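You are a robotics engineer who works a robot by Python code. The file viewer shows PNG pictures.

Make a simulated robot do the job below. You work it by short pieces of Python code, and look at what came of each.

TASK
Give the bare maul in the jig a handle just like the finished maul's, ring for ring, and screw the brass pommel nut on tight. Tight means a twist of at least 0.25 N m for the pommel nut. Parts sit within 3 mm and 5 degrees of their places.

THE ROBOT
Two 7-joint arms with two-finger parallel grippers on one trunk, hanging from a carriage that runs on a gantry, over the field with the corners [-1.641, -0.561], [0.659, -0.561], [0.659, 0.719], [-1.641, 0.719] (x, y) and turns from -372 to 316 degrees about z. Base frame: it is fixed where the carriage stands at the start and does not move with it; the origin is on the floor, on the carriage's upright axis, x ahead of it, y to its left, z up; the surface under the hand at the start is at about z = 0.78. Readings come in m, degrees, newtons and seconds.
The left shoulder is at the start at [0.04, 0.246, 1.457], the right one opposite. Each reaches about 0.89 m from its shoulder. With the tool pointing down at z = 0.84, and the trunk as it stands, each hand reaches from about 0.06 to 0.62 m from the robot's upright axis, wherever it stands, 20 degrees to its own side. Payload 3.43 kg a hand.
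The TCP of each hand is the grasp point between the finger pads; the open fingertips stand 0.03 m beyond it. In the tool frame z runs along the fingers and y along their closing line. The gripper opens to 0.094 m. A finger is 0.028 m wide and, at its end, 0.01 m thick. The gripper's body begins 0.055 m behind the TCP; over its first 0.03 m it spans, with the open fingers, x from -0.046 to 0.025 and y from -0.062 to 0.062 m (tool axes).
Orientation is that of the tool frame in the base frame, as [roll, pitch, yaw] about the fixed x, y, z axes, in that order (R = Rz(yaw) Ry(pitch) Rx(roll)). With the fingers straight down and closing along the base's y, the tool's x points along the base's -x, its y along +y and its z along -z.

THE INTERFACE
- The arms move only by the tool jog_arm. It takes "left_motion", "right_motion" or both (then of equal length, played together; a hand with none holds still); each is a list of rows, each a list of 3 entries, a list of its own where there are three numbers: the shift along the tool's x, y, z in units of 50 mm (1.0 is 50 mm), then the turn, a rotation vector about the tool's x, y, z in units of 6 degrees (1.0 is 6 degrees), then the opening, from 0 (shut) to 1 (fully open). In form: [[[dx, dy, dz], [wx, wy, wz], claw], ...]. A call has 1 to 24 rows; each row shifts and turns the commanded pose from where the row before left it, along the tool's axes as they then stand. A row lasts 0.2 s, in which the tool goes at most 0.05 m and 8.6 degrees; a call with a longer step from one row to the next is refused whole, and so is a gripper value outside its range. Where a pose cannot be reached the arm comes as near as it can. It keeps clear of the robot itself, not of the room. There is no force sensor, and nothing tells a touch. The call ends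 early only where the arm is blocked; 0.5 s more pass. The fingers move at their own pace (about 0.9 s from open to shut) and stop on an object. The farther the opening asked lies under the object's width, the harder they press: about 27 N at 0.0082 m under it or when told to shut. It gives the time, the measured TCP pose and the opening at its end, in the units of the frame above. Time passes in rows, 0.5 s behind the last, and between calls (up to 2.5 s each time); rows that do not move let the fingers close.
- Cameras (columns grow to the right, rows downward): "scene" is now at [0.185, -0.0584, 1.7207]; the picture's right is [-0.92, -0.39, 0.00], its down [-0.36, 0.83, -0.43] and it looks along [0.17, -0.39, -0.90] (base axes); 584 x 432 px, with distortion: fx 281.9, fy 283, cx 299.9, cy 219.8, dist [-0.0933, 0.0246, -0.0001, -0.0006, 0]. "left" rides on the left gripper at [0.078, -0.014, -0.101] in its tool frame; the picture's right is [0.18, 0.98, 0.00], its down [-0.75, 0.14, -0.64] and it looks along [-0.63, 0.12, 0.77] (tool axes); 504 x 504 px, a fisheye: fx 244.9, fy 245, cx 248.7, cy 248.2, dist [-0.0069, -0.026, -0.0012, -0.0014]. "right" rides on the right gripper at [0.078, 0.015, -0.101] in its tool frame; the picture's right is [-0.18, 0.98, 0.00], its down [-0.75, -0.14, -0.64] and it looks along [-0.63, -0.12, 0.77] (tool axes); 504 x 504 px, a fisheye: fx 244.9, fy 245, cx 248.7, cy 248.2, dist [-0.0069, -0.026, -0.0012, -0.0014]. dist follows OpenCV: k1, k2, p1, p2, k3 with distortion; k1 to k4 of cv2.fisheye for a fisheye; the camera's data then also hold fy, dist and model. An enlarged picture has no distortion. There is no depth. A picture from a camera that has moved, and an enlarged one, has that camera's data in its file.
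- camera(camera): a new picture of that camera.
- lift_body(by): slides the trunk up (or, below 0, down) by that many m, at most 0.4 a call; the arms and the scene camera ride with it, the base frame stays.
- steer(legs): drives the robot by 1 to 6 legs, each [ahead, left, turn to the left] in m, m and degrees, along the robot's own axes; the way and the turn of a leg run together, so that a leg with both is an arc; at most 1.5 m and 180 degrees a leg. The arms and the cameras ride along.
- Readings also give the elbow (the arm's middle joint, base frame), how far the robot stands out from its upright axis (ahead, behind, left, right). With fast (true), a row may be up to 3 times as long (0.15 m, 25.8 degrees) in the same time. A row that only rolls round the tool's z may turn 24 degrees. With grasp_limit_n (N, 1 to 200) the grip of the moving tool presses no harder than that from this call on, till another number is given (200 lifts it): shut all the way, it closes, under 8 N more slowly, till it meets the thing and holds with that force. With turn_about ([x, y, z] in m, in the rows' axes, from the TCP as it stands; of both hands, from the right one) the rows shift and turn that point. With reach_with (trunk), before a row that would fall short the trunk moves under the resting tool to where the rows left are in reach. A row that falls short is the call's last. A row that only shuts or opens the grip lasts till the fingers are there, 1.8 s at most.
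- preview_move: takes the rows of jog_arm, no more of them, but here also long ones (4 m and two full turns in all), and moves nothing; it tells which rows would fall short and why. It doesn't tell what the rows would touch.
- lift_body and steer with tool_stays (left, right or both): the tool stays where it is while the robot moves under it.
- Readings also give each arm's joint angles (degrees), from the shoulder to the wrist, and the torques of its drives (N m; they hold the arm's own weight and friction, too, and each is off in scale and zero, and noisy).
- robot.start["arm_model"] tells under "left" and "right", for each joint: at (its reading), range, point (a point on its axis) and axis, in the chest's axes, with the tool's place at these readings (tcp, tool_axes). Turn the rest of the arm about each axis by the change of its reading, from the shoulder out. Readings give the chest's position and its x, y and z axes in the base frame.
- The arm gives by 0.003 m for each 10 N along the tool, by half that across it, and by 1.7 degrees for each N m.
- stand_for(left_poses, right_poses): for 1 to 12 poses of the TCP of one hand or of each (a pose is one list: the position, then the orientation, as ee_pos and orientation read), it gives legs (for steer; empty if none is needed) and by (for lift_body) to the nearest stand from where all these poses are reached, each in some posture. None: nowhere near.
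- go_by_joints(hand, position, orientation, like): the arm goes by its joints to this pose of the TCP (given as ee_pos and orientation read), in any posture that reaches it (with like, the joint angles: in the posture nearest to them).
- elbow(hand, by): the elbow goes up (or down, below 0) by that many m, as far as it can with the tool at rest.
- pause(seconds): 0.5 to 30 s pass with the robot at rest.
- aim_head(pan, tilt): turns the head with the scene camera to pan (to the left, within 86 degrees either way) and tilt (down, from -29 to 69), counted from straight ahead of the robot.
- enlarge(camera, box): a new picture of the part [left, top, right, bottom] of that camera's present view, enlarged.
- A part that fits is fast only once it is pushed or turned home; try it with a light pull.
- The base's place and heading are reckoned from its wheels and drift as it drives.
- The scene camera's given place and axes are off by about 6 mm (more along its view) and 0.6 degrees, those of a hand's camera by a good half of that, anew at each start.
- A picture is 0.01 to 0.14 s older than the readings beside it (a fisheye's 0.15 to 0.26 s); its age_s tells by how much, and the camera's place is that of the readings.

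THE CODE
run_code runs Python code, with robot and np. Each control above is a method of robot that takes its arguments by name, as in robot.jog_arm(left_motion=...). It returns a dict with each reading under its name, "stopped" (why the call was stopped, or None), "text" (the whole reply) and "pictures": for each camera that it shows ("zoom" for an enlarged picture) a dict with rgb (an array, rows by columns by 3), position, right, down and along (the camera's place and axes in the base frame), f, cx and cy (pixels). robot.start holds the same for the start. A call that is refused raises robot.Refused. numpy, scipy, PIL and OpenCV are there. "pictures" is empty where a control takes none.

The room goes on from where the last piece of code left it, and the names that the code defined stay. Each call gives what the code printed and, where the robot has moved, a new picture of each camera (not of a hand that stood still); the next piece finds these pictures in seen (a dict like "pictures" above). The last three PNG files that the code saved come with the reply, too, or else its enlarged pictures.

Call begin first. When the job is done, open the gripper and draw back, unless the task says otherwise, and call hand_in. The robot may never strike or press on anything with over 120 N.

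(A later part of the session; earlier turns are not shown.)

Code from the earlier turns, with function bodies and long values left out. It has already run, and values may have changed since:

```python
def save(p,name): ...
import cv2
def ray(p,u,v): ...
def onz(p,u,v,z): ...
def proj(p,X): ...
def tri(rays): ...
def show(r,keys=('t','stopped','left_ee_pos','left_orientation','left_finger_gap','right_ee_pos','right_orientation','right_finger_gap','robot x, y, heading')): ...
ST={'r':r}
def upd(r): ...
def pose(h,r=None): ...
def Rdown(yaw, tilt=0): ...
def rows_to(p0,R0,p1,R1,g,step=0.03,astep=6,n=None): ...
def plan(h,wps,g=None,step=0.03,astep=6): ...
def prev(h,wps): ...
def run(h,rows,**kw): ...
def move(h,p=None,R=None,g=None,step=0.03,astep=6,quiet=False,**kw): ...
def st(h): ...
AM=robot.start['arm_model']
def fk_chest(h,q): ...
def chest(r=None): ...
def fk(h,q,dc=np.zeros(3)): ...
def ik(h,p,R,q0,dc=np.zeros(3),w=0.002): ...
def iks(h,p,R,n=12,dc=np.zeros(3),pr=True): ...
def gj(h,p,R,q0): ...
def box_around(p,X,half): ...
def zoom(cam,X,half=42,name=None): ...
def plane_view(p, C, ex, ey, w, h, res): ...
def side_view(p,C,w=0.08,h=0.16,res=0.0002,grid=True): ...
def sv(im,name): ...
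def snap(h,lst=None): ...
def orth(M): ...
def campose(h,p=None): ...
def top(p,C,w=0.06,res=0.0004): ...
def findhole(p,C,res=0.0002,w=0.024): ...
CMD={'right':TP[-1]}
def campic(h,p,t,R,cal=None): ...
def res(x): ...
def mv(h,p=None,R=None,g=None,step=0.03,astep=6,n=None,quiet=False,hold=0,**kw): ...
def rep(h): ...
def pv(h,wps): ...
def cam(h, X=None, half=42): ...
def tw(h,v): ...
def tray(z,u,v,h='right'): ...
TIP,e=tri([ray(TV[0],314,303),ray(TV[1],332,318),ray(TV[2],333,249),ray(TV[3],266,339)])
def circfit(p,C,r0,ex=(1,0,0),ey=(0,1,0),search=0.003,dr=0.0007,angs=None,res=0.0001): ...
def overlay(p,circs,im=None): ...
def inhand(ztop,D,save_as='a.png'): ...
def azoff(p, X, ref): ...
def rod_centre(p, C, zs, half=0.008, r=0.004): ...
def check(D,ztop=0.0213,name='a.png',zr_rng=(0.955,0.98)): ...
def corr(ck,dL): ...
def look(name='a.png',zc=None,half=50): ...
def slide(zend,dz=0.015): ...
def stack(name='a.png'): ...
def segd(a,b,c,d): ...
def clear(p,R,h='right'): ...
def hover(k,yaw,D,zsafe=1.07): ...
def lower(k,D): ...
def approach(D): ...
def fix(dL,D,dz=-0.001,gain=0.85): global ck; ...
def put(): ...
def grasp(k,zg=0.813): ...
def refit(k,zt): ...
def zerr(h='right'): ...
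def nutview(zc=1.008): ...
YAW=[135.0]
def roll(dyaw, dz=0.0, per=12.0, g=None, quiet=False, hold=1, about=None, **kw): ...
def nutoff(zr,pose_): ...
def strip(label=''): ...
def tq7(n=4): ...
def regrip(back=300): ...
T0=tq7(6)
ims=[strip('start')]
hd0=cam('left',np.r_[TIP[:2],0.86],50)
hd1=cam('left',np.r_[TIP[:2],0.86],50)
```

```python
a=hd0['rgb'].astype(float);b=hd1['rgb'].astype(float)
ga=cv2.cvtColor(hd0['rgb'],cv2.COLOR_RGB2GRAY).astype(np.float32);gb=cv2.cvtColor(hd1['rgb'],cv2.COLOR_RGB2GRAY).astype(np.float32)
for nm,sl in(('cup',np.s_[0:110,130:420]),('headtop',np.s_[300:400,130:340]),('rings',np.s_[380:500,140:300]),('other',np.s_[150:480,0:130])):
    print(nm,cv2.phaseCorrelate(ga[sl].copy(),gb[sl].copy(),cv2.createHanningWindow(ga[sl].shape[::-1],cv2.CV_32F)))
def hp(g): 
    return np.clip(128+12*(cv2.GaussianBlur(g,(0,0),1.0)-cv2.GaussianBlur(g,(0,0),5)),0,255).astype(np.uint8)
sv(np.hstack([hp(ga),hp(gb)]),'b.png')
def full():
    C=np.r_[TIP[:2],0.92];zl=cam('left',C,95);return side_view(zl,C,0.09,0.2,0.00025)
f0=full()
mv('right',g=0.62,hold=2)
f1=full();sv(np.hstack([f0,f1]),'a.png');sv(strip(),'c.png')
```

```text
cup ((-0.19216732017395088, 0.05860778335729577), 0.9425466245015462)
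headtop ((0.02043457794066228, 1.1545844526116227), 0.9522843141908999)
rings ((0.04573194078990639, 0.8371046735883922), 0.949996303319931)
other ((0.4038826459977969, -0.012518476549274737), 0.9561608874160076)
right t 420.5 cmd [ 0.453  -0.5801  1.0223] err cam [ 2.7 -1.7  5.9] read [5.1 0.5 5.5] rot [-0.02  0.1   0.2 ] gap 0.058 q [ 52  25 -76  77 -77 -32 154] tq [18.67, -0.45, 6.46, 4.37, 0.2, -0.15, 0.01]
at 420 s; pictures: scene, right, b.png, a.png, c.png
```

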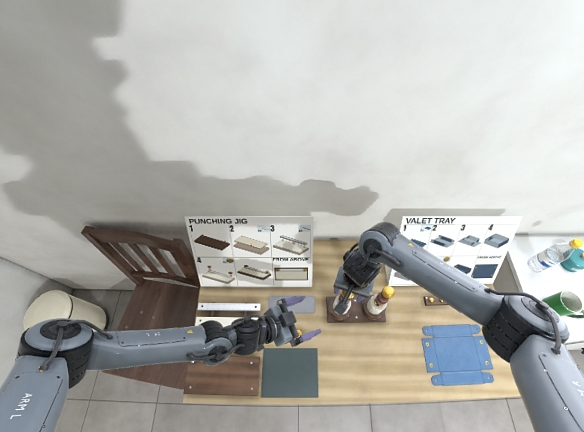

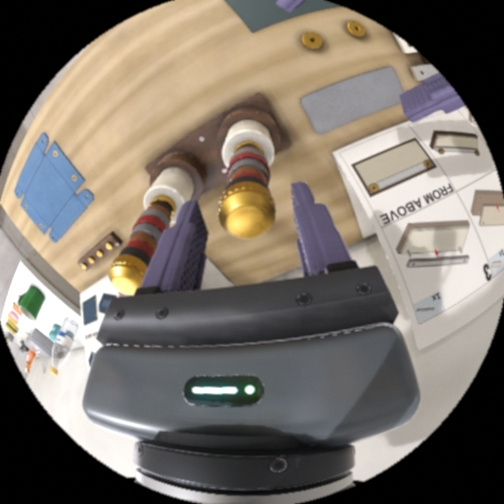

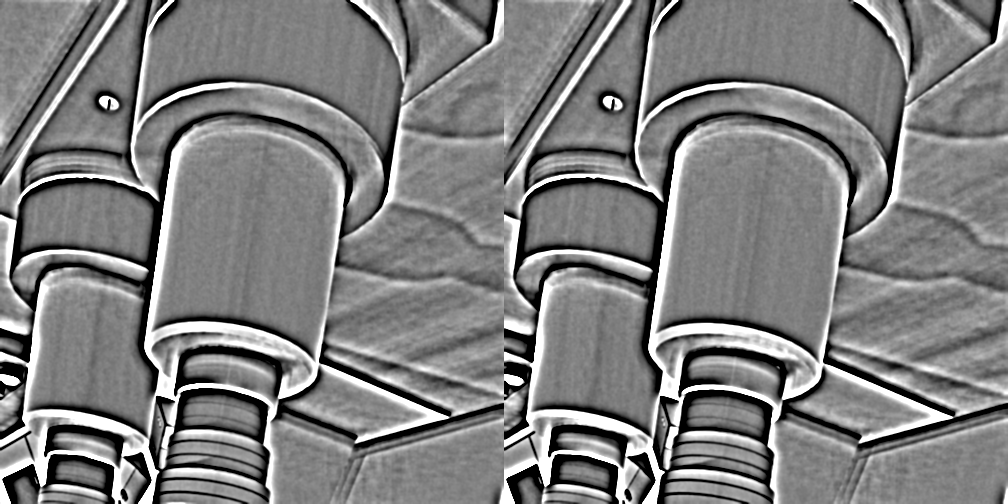

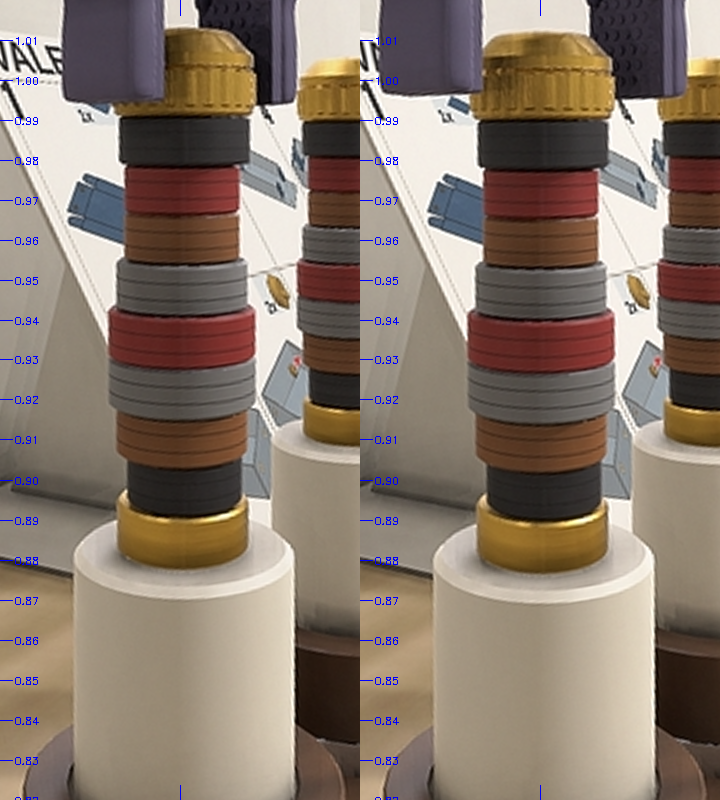

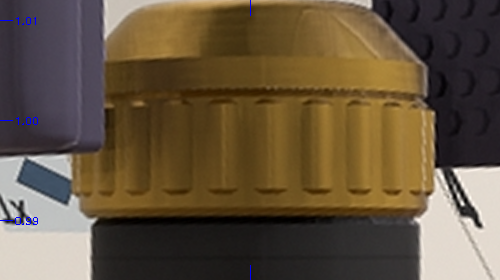

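```python
mv('right',CMD['right'][0]+[0,0,0.05],step=0.02,quiet=True)
roll(180,per=15)
ql=np.array(ST['r']['left_joint angles']);rgl=np.array(AM['left']['range'])
for dzc in(0,-0.05,-0.08):
  for yaw in(25,40):
    R=Rdown(yaw,60);P=np.r_[TIP[:2],0.868]+0.01*np.array([np.cos(np.radians(yaw)),np.sin(np.radians(yaw)),0])
    q,e=ik('left',P,R,ql,np.array([0,0,dzc]));print(dzc,yaw,q.round(0),round(e,4),fk('left',q,np.array([0,0,dzc]))[2][3:6].round(2).tolist())
  q,e=ik('right',np.r_[TIP[:2],1.026],Rdown(250),np.array(ST['r']['right_joint angles']),np.array([0,0,dzc]));print('   R',q.round(0),round(e,4))
C=np.r_[TIP[:2],0.84];zl=cam('left',C,70);sv(side_view(zl,C,0.12,0.13,0.0002),'a.png')
```

```text
right t 424.3 cmd [ 0.453  -0.5801  1.0723] err cam [ 2.7 -1.2  4.8] read [ 5.  -0.8  5.7] rot [0.   0.08 0.23] gap 0.058 q [  85   23 -120   91  -58   -5   -3] tq [20.13, 0.16, 7.55, 0.11, -0.05, -0.01, 0.1]
0 25 [ 30. -14. -83.  10.  -0.  25.  33.] 0.0746 [[0.73, -0.33, 1.27], [0.64, -0.47, 1.04], [0.61, -0.5, 0.97]]
0 40 [ 25. -16. -55.  11.   0.  21.  13.] 0.0092 [[0.72, -0.31, 1.26], [0.62, -0.43, 1.02], [0.59, -0.47, 0.96]]
   R [  70.   24. -107.   81.  -62.  -14.  -14.] 0.0001
-0.05 25 [ 28.   2. -74.  43.  -7.  10.  26.] 0.0 [[0.82, -0.33, 1.2], [0.67, -0.48, 1.01], [0.61, -0.51, 0.96]]
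-0.05 40 [ 22.   2. -74.  49.   8.   0.  31.] 0.0 [[0.82, -0.3, 1.18], [0.64, -0.43, 1.0], [0.59, -0.47, 0.96]]
   R [  80.   25. -113.   89.  -63.   -9.   -7.] 0.0001
-0.08 25 [ 27.   7. -72.  55.  -9.   4.  26.] 0.0 [[0.85, -0.33, 1.17], [0.67, -0.48, 1.01], [0.61, -0.51, 0.96]]
-0.08 40 [ 22.   6. -73.  59.   7.  -6.  30.] 0.0 [[0.85, -0.3, 1.15], [0.65, -0.43, 1.0], [0.59, -0.47, 0.96]]
   R [  85.   25. -115.   93.  -63.   -6.   -3.] 0.0001
at 424 s; pictures: scene, right, a.png
```

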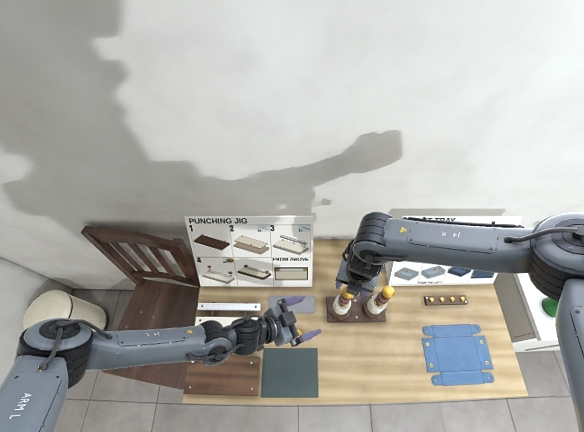

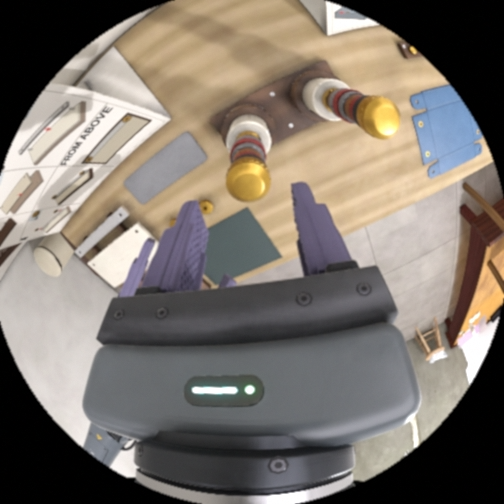

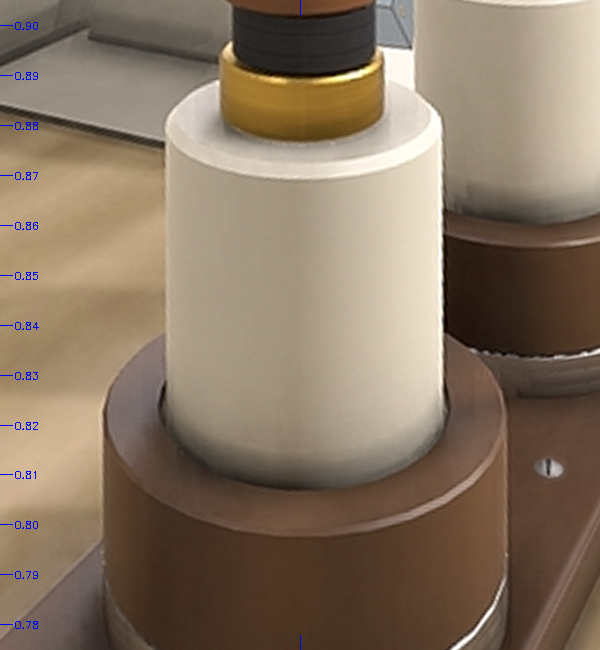

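```python
mv('right',CMD['right'][0]+[0,0,0.07],step=0.02,quiet=True)
c0=ST['r']['chest position'][2]
r=upd(robot.lift_body(by=-0.06));print(r['stopped'],c0,r['chest position'])
def resync(h):
    a,A=campose(h);b,B=pose(h);CMD[h]=((a+b)/2,CMD[h][1]);print(h,CMD[h][0],np.degrees((A*CMD[h][1].inv()).as_rotvec()))
upd(robot.pause(seconds=0.5));resync('left');resync('right')
u30=np.array([np.cos(np.radians(30)),np.sin(np.radians(30)),0]);RL=Rdown(30,60)
PH=np.r_[TIP[:2],0.866]+0.010*u30
pv('left',[(PH+0.07*u30+[0,0,0.01],RL),(PH,RL)])
mv('left',PH+0.07*u30+[0,0,0.01],RL,step=0.015,hold=2)
```

```text
None 1.5447 [0.5981, -0.1227, 1.4868]
left [ 0.5905 -0.5128  0.936 ] [-0.0471  0.0441 -0.2007]
right [ 0.4566 -0.5811  1.0885] [-0.0851  0.0452  0.0299]
every row is in reach
left t 429.3 cmd [ 0.5257 -0.5421  0.876 ] err cam [ 0.3  1.1 -0.7] read [1.1 0.6 0.1] rot [-0.25 -0.13 -0.05] gap 0.094 q [  37   17 -107   66   18   -2   54] tq [19.38, 0.02, 5.57, 5.21, 1.94, 0.24, 0.11]
at 429 s; pictures: scene, right, left
```

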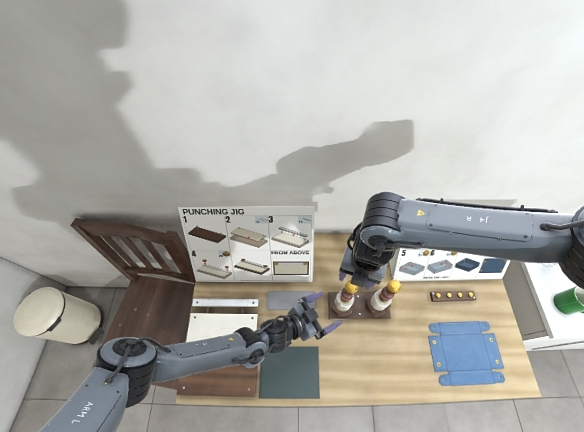

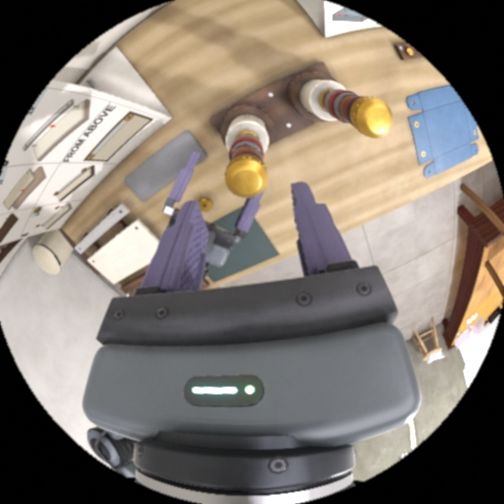

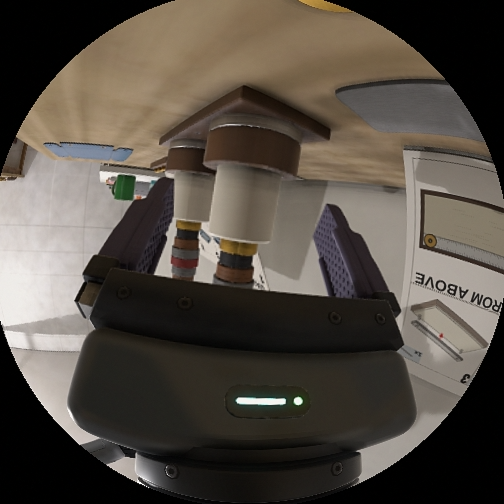

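```python
mv('left',PH+0.03*u30+[0,0,0.002],RL,step=0.01,quiet=True)
mv('left',PH,RL,step=0.008,hold=2)
zl=cam('left',np.r_[TIP[:2],0.86],110)
sv(side_view(zl,np.r_[TIP[:2],0.86],0.15,0.11,0.0002),'a.png')
zr=cam('right',np.r_[TIP[:2],0.87],70);save(zr,'b.png')
```

```text
left t 431.9 cmd [ 0.4651 -0.5771  0.866 ] err cam [0.2 1.  1.1] read [1.3 1.3 1.2] rot [-0.2  -0.13 -0.13] gap 0.094 q [  37    4 -105   48   14    3   56] tq [19.77, -2.85, 5.2, 4.41, 2.14, 0.23, 0.1]
at 432 s; pictures: scene, left, a.png, b.png
```

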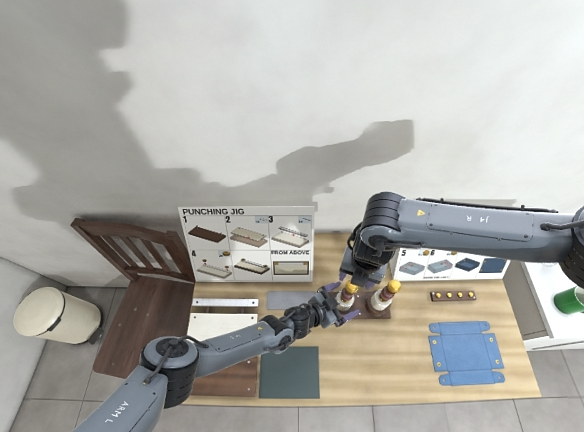

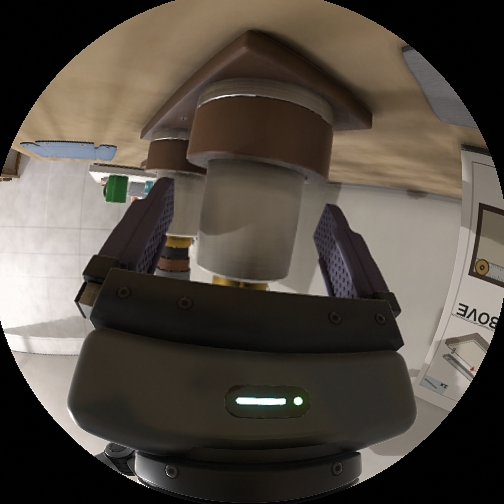

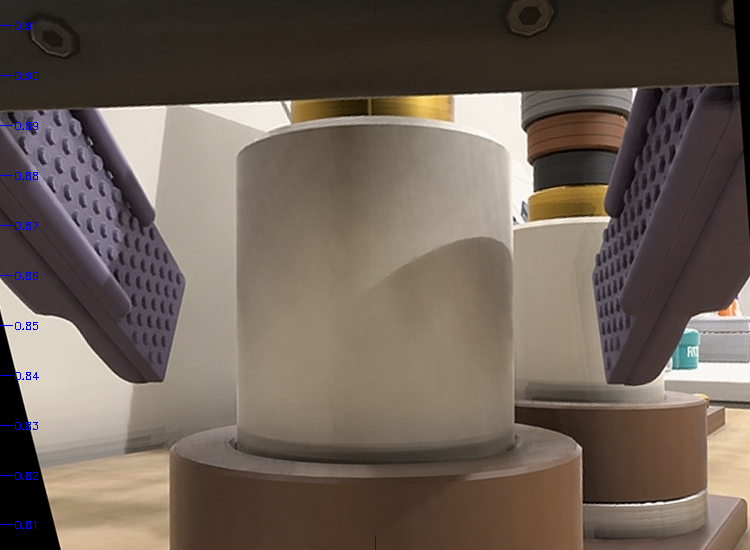

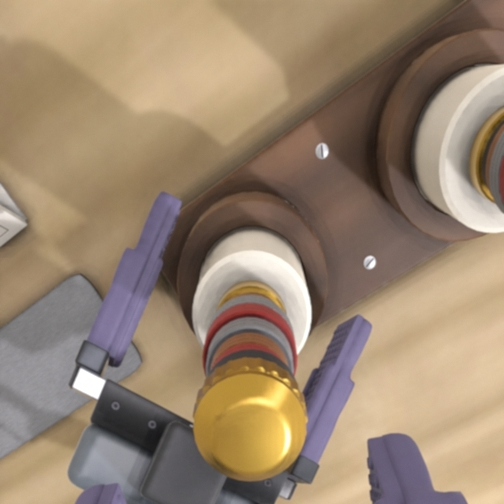

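```python
_,ex=azoff(zl,TIP,TIP)
mv('left',CMD['left'][0]-0.0012*ex,hold=1,quiet=True)
mv('left',g=0.66,hold=1,quiet=True)
mv('left',g=0.0,hold=2)
zl=cam('left',np.r_[TIP[:2],0.86],110)
sv(side_view(zl,np.r_[TIP[:2],0.86],0.15,0.11,0.0002),'a.png')
mv('right',[TIP[0],TIP[1],1.055],step=0.01,hold=2)
def nutpos(zedge=1.0055):
    zr=cam('right',np.r_[TIP[:2],zedge],50);c=circfit(zr,np.r_[TIP[:2],zedge],0.0173,search=0.005,dr=0.0005);sv(overlay(zr,[c]),'b.png');print('nut',c);return c
c=nutpos()
```

```text
left t 434.8 cmd [ 0.4658 -0.5781  0.866 ] err cam [-1.4  0.6  1.9] read [0.4 1.7 1.4] rot [-0.37  0.09 -0.33] gap 0.0579 q [  37    4 -105   48   15    3   56] tq [20.2, -1.09, 5.22, 2.63, 1.71, -0.25, 0.18]
right t 436.4 cmd [ 0.4565 -0.5821  1.055 ] err cam [-1.4  0.7 -1.4] read [-0.4  0.4 -0.7] rot [ 0.07  0.07 -0.03] gap 0.058 q [  88   25 -118   95  -61   -4   -1] tq [20.75, -0.47, 7.86, 1.0, -0.04, -0.19, 0.1]
nut (array([ 0.4586, -0.5803,  1.0055]), np.float64(0.01780069371053873))
at 436 s; pictures: scene, right, left, a.png, b.png
```

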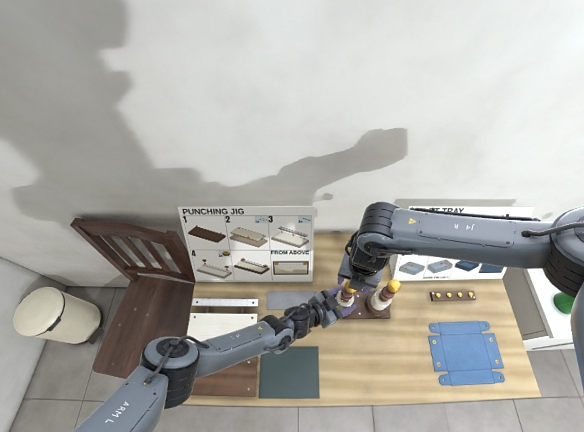

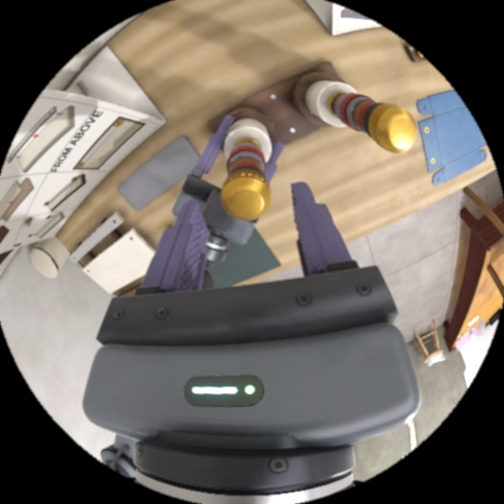

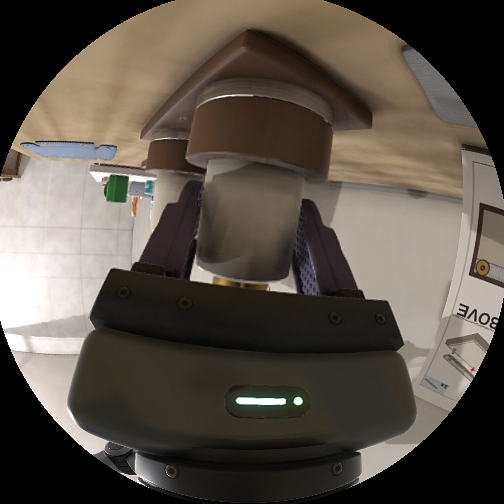

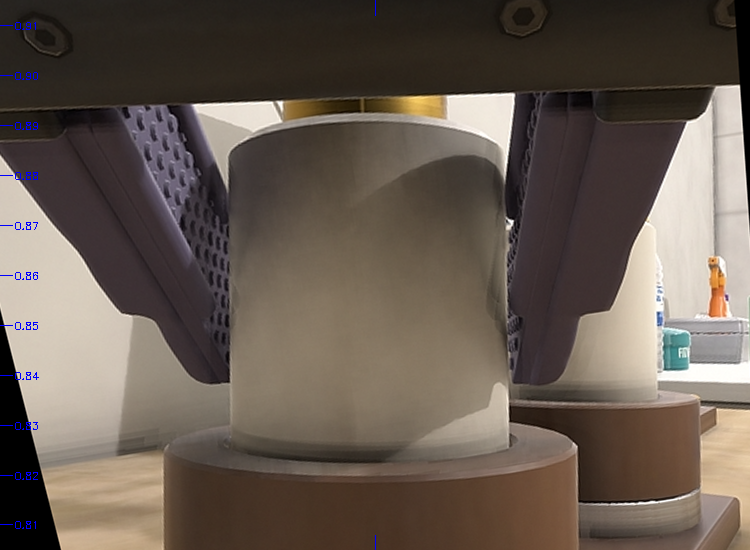

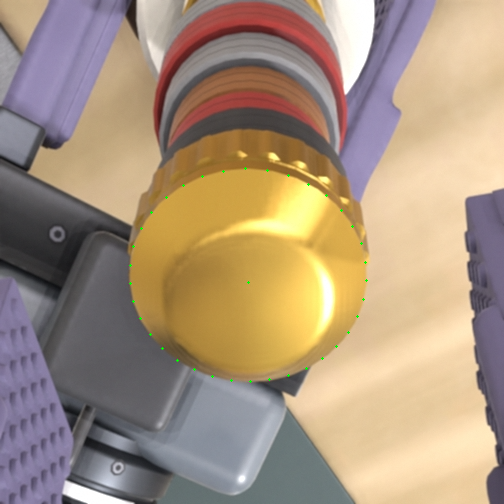

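```python
c=nutpos(1.0098);R=CMD['right'][1]
P=np.r_[c[0][:2],1.0285]-R.apply([0.00034,0.00023,0])
mv('right',P,step=0.006,hold=2)
def nut_in_tool(name='b.png'):
    t,R=CMD['right'];zr=cam('right',tw('right',[0,0,0.025]),50)
    c=circfit(zr,t+R.apply([0.0004,0.0003,0.0195]),0.0173,R.apply([1,0,0]),R.apply([0,-1,0]),search=0.003,dr=0.0005)
    a=R.inv().apply(c[0]-t);print('nut in tool',(a*1000).round(2),round(c[1]*1000,2));sv(overlay(zr,[c]),name);return a,c[1],zr
a,rr,zr=nut_in_tool()
T0=tq7(8);print('zero',T0)
z=robot.enlarge(camera='scene',box=[300,240,400,340])['pictures']['zoom'];save(z,'a.png')
```

```text
nut (array([ 0.4573, -0.5822,  1.0098]), np.float64(0.017332971403301575))
right t 437.8 cmd [ 0.4577 -0.582   1.0285] err cam [ 0.  -0.6 -0.8] read [ 0.2 -0.5  1.5] rot [0.02 0.1  0.01] gap 0.058 q [  85   24 -119   92  -59   -5   -3] tq [19.98, 0.15, 7.44, 0.6, 0.07, -0.07, 0.1]
nut in tool [ 0.88  0.31 19.5 ] 17.15
zero 0.065
at 441 s; pictures: scene, right, b.png, a.png
```

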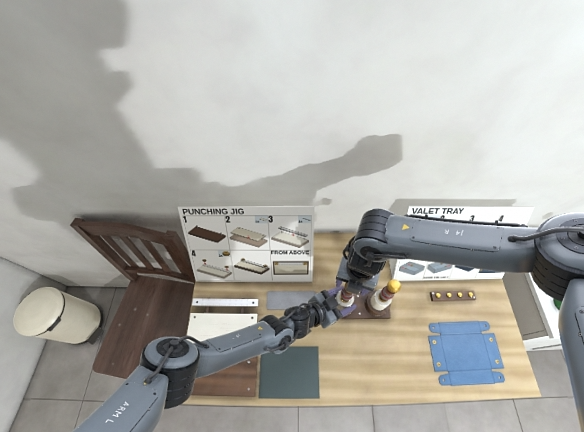

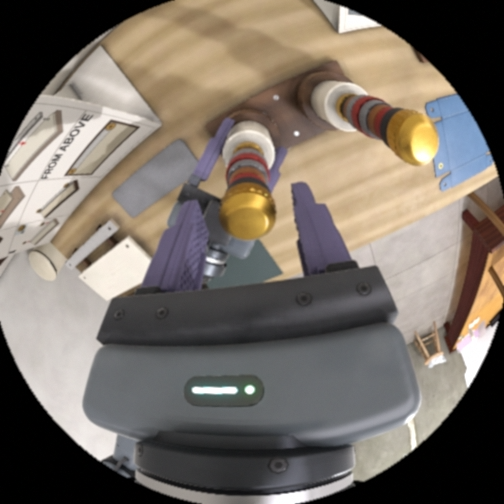

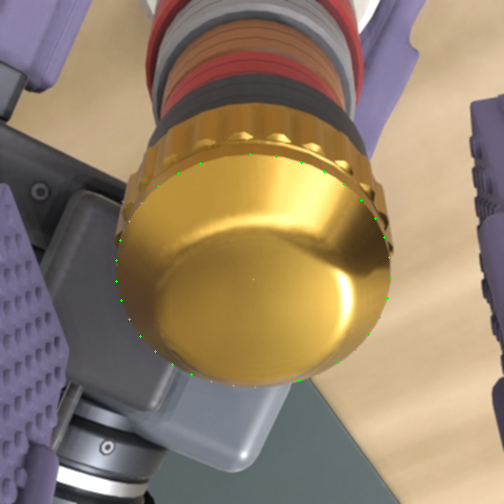

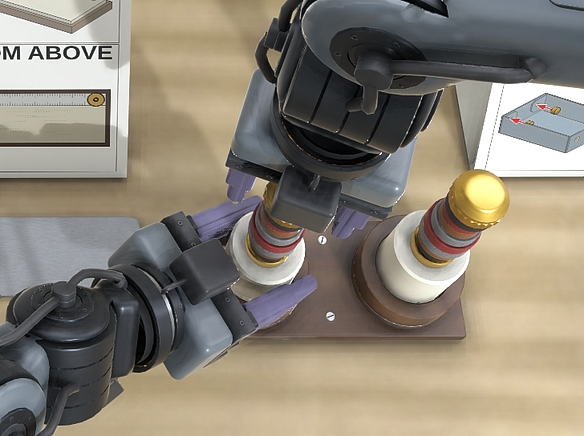

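```python
mv('right',CMD['right'][0]-[0,0,0.002],step=0.002,hold=1,quiet=True)
mv('right',g=0.0,hold=2)
def tqs(n=3):
    v=[];w=[]
    for i in range(n):
        r=upd(robot.pause(seconds=0.5));v.append(r['right_joint torques'][6]);w.append(r['left_joint torques'][4:])
    return np.mean(v)-T0,np.mean(w,0)
print('closed',tqs(4))
a,rr,zs0=nut_in_tool('b.png')
for i in range(20):
    roll(-3,per=1.5,quiet=True);T,w=tqs(2)
    print(YAW[0],round(T,3),w.round(2),ST['r']['right_orientation'][2],ST['r']['right_finger_gap'])
    if abs(T)>0.42: break
a,rr,zs1=nut_in_tool('b.png')
sv(np.hstack([zs0['rgb'],zs1['rgb']]),'b.png')
```

```text
right t 443.4 cmd [ 0.4577 -0.582   1.0265] err cam [-1.8 -1.3 -1.9] read [-0.1 -1.2  1.4] rot [ 0.1   0.09 -0.03] gap 0.034 q [  85   24 -119   91  -59   -5   -3] tq [20.39, 0.35, 7.24, -0.38, -0.04, -0.28, 0.01]
closed (np.float64(0.04000000000000001), array([ 1.74  , -0.3275,  0.1125]))
nut in tool [-0.76  0.05 19.5 ] 17.56
247.0 0.055 [ 1.7  -0.36  0.19] -112.9 0.034
244.0 0.03 [ 1.72 -0.32  0.29] -115.7 0.034
241.0 0.065 [ 1.79 -0.31  0.29] -118.7 0.034
238.0 0.055 [ 1.85 -0.4   0.18] -121.7 0.034
235.0 0.0 [ 1.75 -0.3   0.19] -124.7 0.034
232.0 0.085 [ 1.74 -0.34  0.24] -127.9 0.034
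229.0 0.035 [ 1.78 -0.28  0.22] -130.8 0.034
226.0 0.09 [ 1.69 -0.31  0.15] -133.7 0.034
223.0 0.03 [ 1.64 -0.33  0.14] -137.0 0.034
220.0 0.08 [ 1.58 -0.3   0.16] -139.9 0.034
217.0 0.045 [ 1.74 -0.39  0.14] -142.8 0.034
214.0 0.045 [ 1.67 -0.34  0.22] -145.6 0.034
211.0 0.085 [ 1.7  -0.3   0.21] -149.0 0.034
208.0 0.06 [ 1.51 -0.27  0.16] -151.8 0.034
205.0 0.075 [ 1.56 -0.34  0.08] -154.7 0.034
202.0 0.055 [ 1.56 -0.34  0.08] -157.9 0.034
199.0 0.08 [ 1.69 -0.4   0.06] -160.8 0.034
196.0 -0.01 [ 1.38 -0.25  0.06] -163.8 0.034
193.0 0.045 [ 1.59 -0.32  0.09] -166.7 0.034
190.0 0.08 [ 1.57 -0.34  0.08] -169.9 0.034
nut in tool [-0.72  0.04 19.5 ] 17.51
at 482 s; pictures: scene, right, b.png
```

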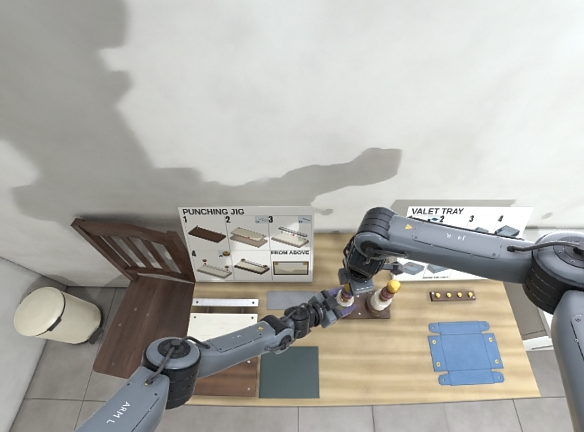

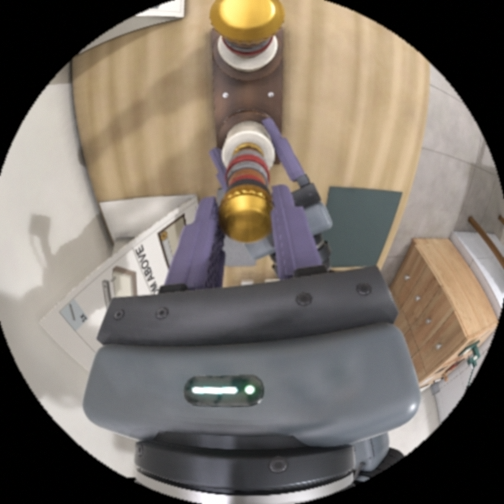

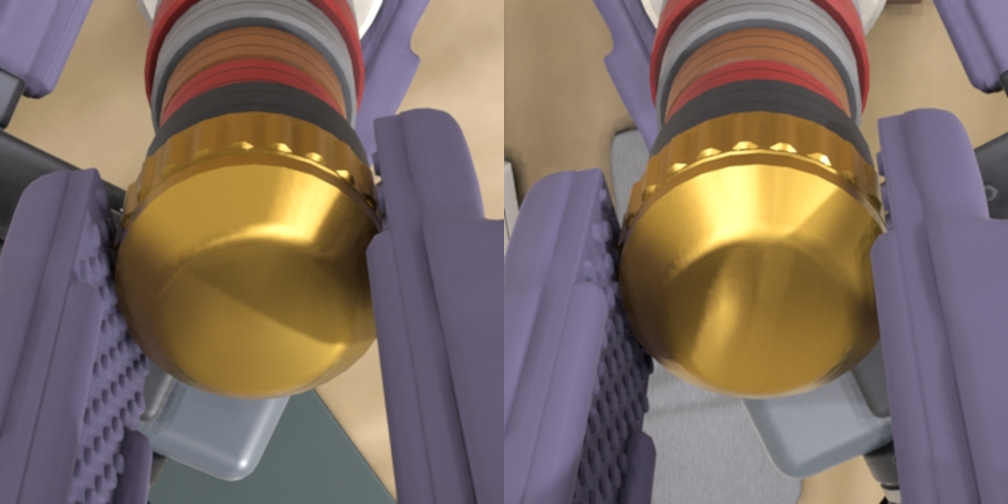

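```python
for i in range(24):
    roll(-4,dz=-0.000014,per=2,quiet=True);T,w=tqs(2)
    print(YAW[0],round(T,3),w.round(2),ST['r']['right_orientation'][2],ST['r']['right_joint angles'][4:])
    if abs(T)>0.42: break
a,rr,zs1=nut_in_tool('b.png')
sv(np.hstack([zs0['rgb'],zs1['rgb']]),'b.png')
```

```text
186.0 0.065 [ 1.52 -0.31  0.12] -173.7 [-66.7, -10.8, 56.0]
182.0 0.03 [ 1.54 -0.29  0.11] -177.7 [-67.2, -11.0, 59.6]
178.0 0.06 [ 1.54 -0.37  0.06] 178.2 [-67.8, -11.4, 63.3]
174.0 0.06 [ 1.54 -0.32  0.05] 174.2 [-67.9, -11.9, 66.8]
170.0 0.045 [ 1.48 -0.33  0.08] 170.3 [-68.3, -12.3, 70.5]
166.0 0.06 [ 1.56 -0.32  0.17] 166.3 [-68.7, -12.9, 74.3]
162.0 0.075 [ 1.59 -0.4   0.12] 162.3 [-69.3, -13.3, 78.1]
158.0 0.02 [ 1.74 -0.38  0.2 ] 158.2 [-69.7, -13.8, 81.9]
154.0 0.065 [ 1.46 -0.38  0.13] 154.4 [-69.4, -12.8, 86.4]
150.0 0.015 [ 1.69 -0.36  0.16] 150.4 [-69.8, -13.3, 90.1]
146.0 0.04 [ 1.66 -0.36  0.19] 146.3 [-70.2, -13.6, 93.9]
142.0 0.08 [ 1.49 -0.4   0.2 ] 142.1 [-70.7, -14.2, 97.9]
138.0 0.045 [ 1.63 -0.37  0.2 ] 138.1 [-71.1, -14.6, 101.6]
134.0 0.065 [ 1.65 -0.4   0.2 ] 134.3 [-71.5, -14.9, 105.3]
130.0 0.035 [ 1.63 -0.39  0.18] 130.2 [-72.0, -15.3, 109.0]
126.0 0.065 [ 1.6  -0.33  0.11] 126.3 [-72.7, -15.6, 112.8]
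122.0 0.09 [ 1.41 -0.36  0.1 ] 122.4 [-72.9, -16.2, 116.5]
118.0 0.06 [ 1.58 -0.38  0.17] 118.4 [-73.2, -16.6, 120.2]
114.0 0.075 [ 1.65 -0.41  0.14] 114.4 [-73.6, -16.9, 123.9]
110.0 0.07 [ 1.5  -0.38  0.13] 110.2 [-71.8, -15.2, 129.1]
106.0 0.05 [ 1.54 -0.5   0.16] 106.3 [-72.2, -15.7, 132.9]
102.0 0.06 [ 1.56 -0.48  0.16] 102.2 [-71.9, -15.6, 136.9]
98.0 0.045 [ 1.63 -0.44  0.12] 98.4 [-72.3, -15.8, 140.3]
94.0 0.095 [ 1.55 -0.42  0.12] 94.2 [-72.8, -16.2, 144.3]
nut in tool [-0.74  0.03 19.5 ] 17.48
at 525 s; pictures: scene, right, b.png
```

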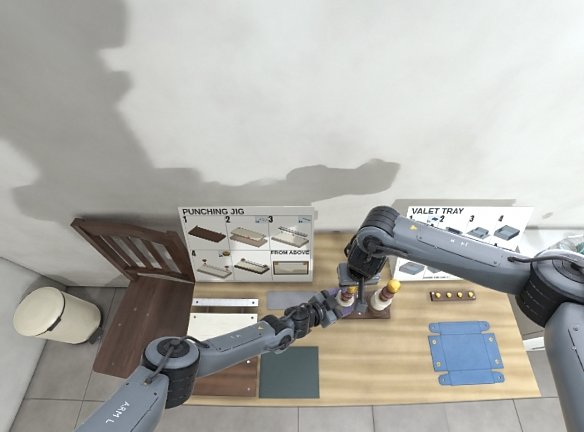

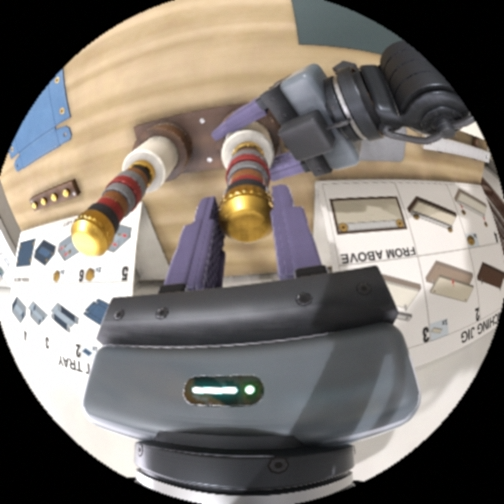

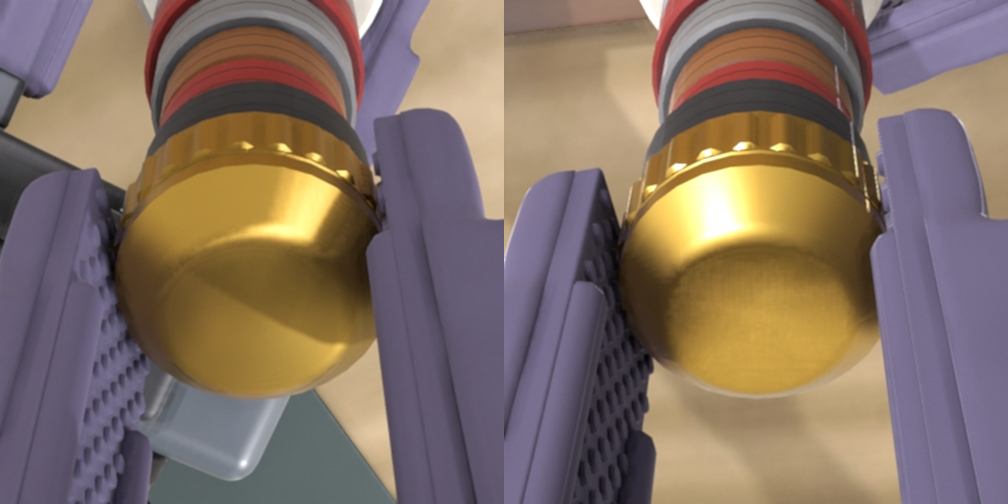

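```python
zl2=cam('left',np.r_[TIP[:2],0.86],110)
A_=side_view(zl,np.r_[TIP[:2],0.86],0.09,0.09,0.00018);B_=side_view(zl2,np.r_[TIP[:2],0.86],0.09,0.09,0.00018)
def hp2(im,k=25):
    g=cv2.cvtColor(im,cv2.COLOR_RGB2GRAY).astype(np.float32)
    return cv2.cvtColor(np.clip(128+k*(cv2.GaussianBlur(g,(0,0),1.5)-cv2.GaussianBlur(g,(0,0),8)),0,255).astype(np.uint8),cv2.COLOR_GRAY2RGB)
sv(np.vstack([np.hstack([A_,B_]),np.hstack([hp2(A_),hp2(B_)])]),'a.png')
z=robot.enlarge(camera='scene',box=[310,260,410,335])['pictures']['zoom'];save(z,'b.png')
rep('left')
```

```text
left t 524.6 cmd [ 0.4658 -0.5781  0.866 ] err cam [-1.5  0.4  2. ] read [0.3 1.4 1.4] rot [-0.22  0.09 -0.44] gap 0.0579 q [  37    4 -105   47   14    4   56] tq [19.14, -0.63, 4.89, 2.28, 1.52, -0.4, 0.12]
at 525 s; pictures: a.png, b.png
```

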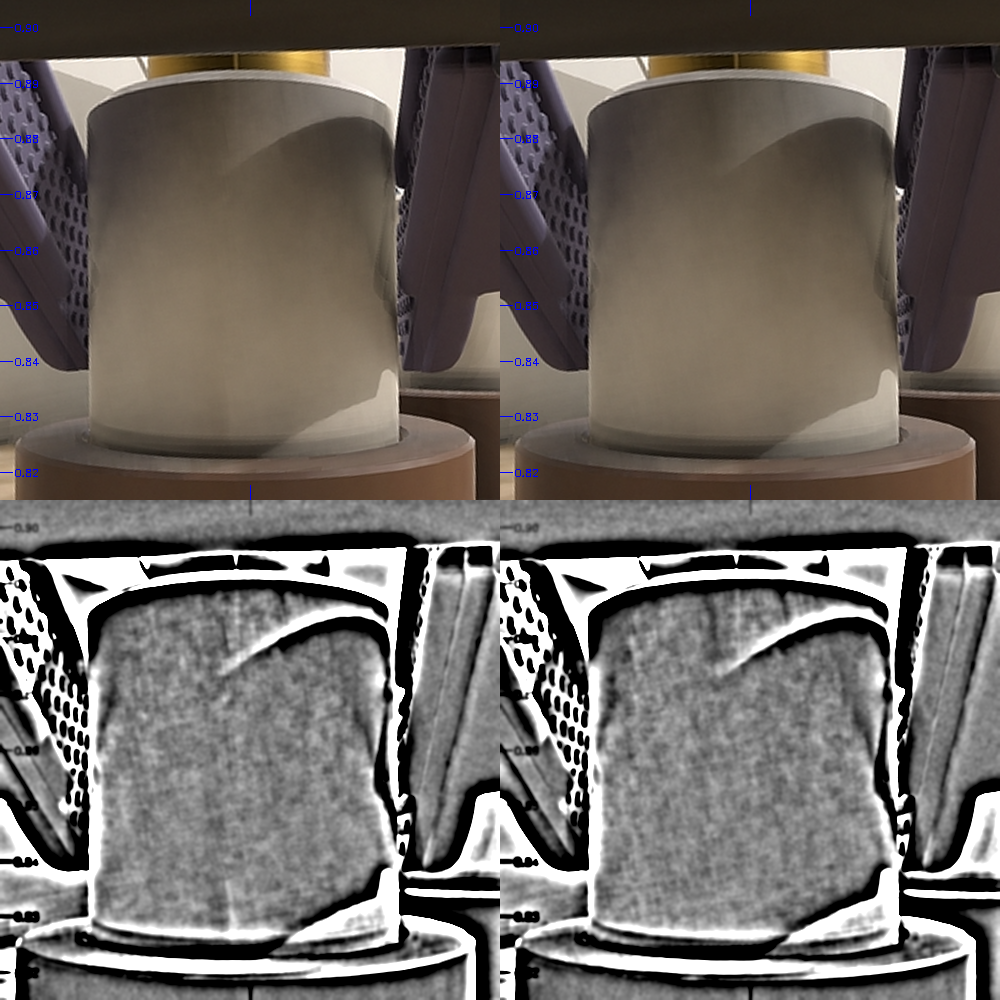

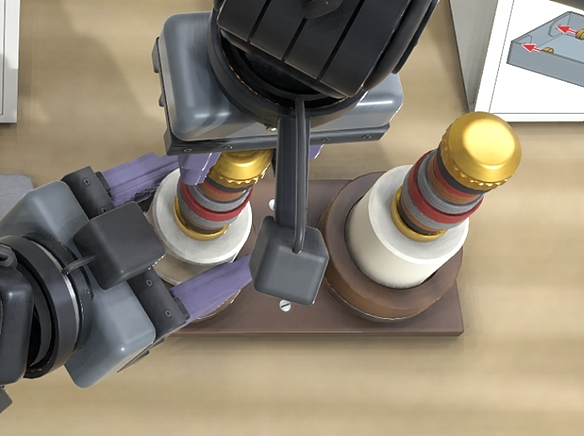

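```python
def prof(z,u0=225,u1=275):
    return z['rgb'][:, u0:u1].astype(float).mean(1)
pa,pb=prof(zs0),prof(zs1)
def edges(p):
    g=np.linalg.norm(np.gradient(cv2.GaussianBlur(p[:,None,:],(0,0),0.8)[:,0],axis=0),axis=1);o=[]
    for i in range(2,175):
        if g[i]>g[i-1] and g[i]>=g[i+1] and g[i]>7: o.append(round(i+0.5*(g[i-1]-g[i+1])/(g[i-1]-2*g[i]+g[i+1]),1))
    return [float(x) for x in o]
print(edges(pa));print(edges(pb));print(zs0['cx'],zs0['cy'],zs1['cx'],zs1['cy'])
sv(np.hstack([cv2.resize(z['rgb'][0:250,120:390],None,fx=2.2,fy=2.2,interpolation=cv2.INTER_CUBIC) for z in(zs0,zs1)]),'a.png')
```

```text
[10.0, 17.6, 27.4, 54.5, 59.6, 81.8, 112.1, 142.2, 147.9, 164.9]
[11.0, 18.8, 29.0, 61.1, 78.8, 111.5, 142.1, 148.9, 150.7, 154.1, 165.7]
260.6 421.0 260.6 421.0
at 525 s; pictures: a.png
```

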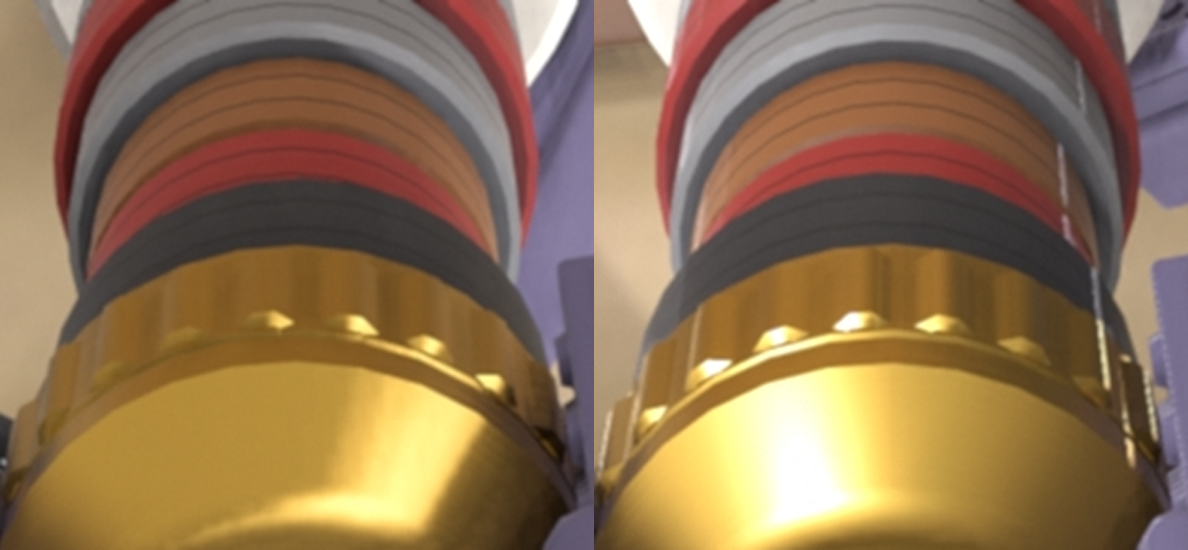

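```python
mv('right',g=0.62,hold=1,quiet=True)
roll(190,per=15,hold=2)
a,rr,zr=nut_in_tool('a.png')
dzz=(17.3e-3-rr)/17.3e-3*0.122   # >0: nut lies deeper than 19.5 mm
print('depth corr',dzz)
ax=a[0]-dzz*0.64;ay=a[1]-dzz*0.13
mv('right',CMD['right'][0]+CMD['right'][1].apply([ax-0.00034,ay-0.00023,0]),hold=2)
T0=tq7(6);print('zero',T0)
mv('right',g=0.0,hold=2)
a,rr,zs0=nut_in_tool('a.png')
for i in range(45):
    roll(-4,dz=-0.000014,per=2,quiet=True);T,w=tqs(1)
    if abs(T)>0.14: T,w=tqs(3)
    print(YAW[0],round(T,3),w.round(2),ST['r']['right_orientation'][2])
    if abs(T)>0.42: break
a,rr,zs1=nut_in_tool('a.png')
sv(np.hstack([zs0['rgb'],zs1['rgb']]),'a.png')
```

```text
right t 529.8 cmd [ 0.4577 -0.582   1.0262] err cam [-0.4 -0.5 -0.8] read [0.6 0.5 0.3] rot [-0.08  0.13  0.27] gap 0.0579 q [  88   22 -123   92  -56   -4  -35] tq [20.36, -1.01, 7.15, -0.03, 0.1, 0.04, 0.17]
nut in tool [ 0.73  0.   19.5 ] 17.5
depth corr -0.0013760047834469125
right t 530.4 cmd [ 0.458  -0.5832  1.0262] err cam [-0.2 -0.2 -1.7] read [-0.4  0.1  0.1] rot [-0.04  0.08  0.16] gap 0.0579 q [  88   22 -123   92  -56   -3  -35] tq [20.69, -0.34, 6.68, 0.38, 0.04, -0.09, 0.09]
zero 0.08666666666666667
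right t 534.1 cmd [ 0.458  -0.5832  1.0262] err cam [-0.9 -0.7 -0.2] read [ 0.4  1.1 -0.4] rot [-0.14  0.16  0.17] gap 0.0349 q [  88   22 -123   92  -56   -3  -35] tq [20.28, -1.14, 7.12, 1.24, 0.32, 0.08, 0.11]
nut in tool [-1.92  0.15 19.5 ] 17.47
280.0 0.013 [ 1.87 -0.43  0.18] -79.7
276.0 0.003 [ 1.9  -0.49  0.23] -83.8
272.0 0.103 [ 1.8  -0.54  0.18] -87.6
268.0 0.063 [ 1.92 -0.47  0.17] -91.7
264.0 0.033 [ 1.96 -0.35  0.18] -95.8
260.0 0.093 [ 2.02 -0.48  0.15] -99.8
256.0 0.133 [ 1.73 -0.55  0.2 ] -103.9
252.0 0.073 [ 1.7  -0.56  0.13] -107.5
248.0 0.083 [ 1.97 -0.52  0.09] -111.7
244.0 0.103 [ 1.66 -0.53  0.14] -115.7
240.0 0.083 [ 2.04 -0.52  0.09] -119.7
236.0 0.103 [ 1.71 -0.59  0.11] -123.7
232.0 0.033 [ 1.64 -0.47  0.08] -127.7
228.0 0.113 [ 1.99 -0.53  0.19] -131.7
224.0 0.013 [ 1.96 -0.45  0.14] -135.7
220.0 0.07 [ 1.69 -0.39  0.12] -139.8
216.0 0.083 [ 1.82 -0.56  0.17] -143.5
212.0 -0.017 [ 1.72 -0.51  0.07] -147.5
208.0 0.123 [ 1.85 -0.53  0.11] -151.4
204.0 0.083 [ 1.76 -0.36  0.1 ] -155.5
200.0 0.113 [ 1.57 -0.42  0.12] -159.5
196.0 0.097 [ 1.49 -0.33  0.05] -163.5
192.0 0.103 [ 1.62 -0.35  0.08] -167.8
188.0 0.1 [ 1.46 -0.33  0.08] -171.5
184.0 0.117 [ 1.56 -0.35 -0.02] -175.7
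180.0 0.117 [ 1.56 -0.3  -0.05] -179.5
176.0 0.14 [ 1.58 -0.33  0.01] 176.3
172.0 0.143 [ 1.57 -0.32 -0.03] 172.7
168.0 0.067 [ 1.62 -0.34 -0.  ] 168.6
164.0 0.087 [ 1.56 -0.33 -0.02] 164.4
160.0 0.123 [ 1.49 -0.33  0.01] 160.5
156.0 0.067 [ 1.61 -0.26  0.01] 156.4
152.0 0.133 [ 1.52 -0.36  0.05] 152.3
148.0 0.137 [ 1.68 -0.33  0.09] 148.2
144.0 0.087 [ 1.66 -0.35  0.1 ] 144.5
140.0 0.133 [ 1.6  -0.37  0.11] 140.6
136.0 0.113 [ 1.66 -0.36  0.11] 136.3
132.0 0.187 [ 1.74 -0.38  0.22] 132.7
128.0 0.303 [ 1.83 -0.4   0.23] 128.6
124.0 0.283 [ 1.87 -0.42  0.25] 124.7
120.0 0.157 [ 1.87 -0.42  0.27] 120.4
116.0 0.053 [ 1.9  -0.41  0.26] 116.5
112.0 0.003 [ 1.84 -0.38  0.22] 112.5
108.0 0.113 [ 1.71 -0.4   0.2 ] 108.4
104.0 0.307 [ 1.8  -0.44  0.24] 104.7
nut in tool [ 1.05  0.19 19.5 ] 17.3
at 629 s; pictures: scene, right, a.png
```

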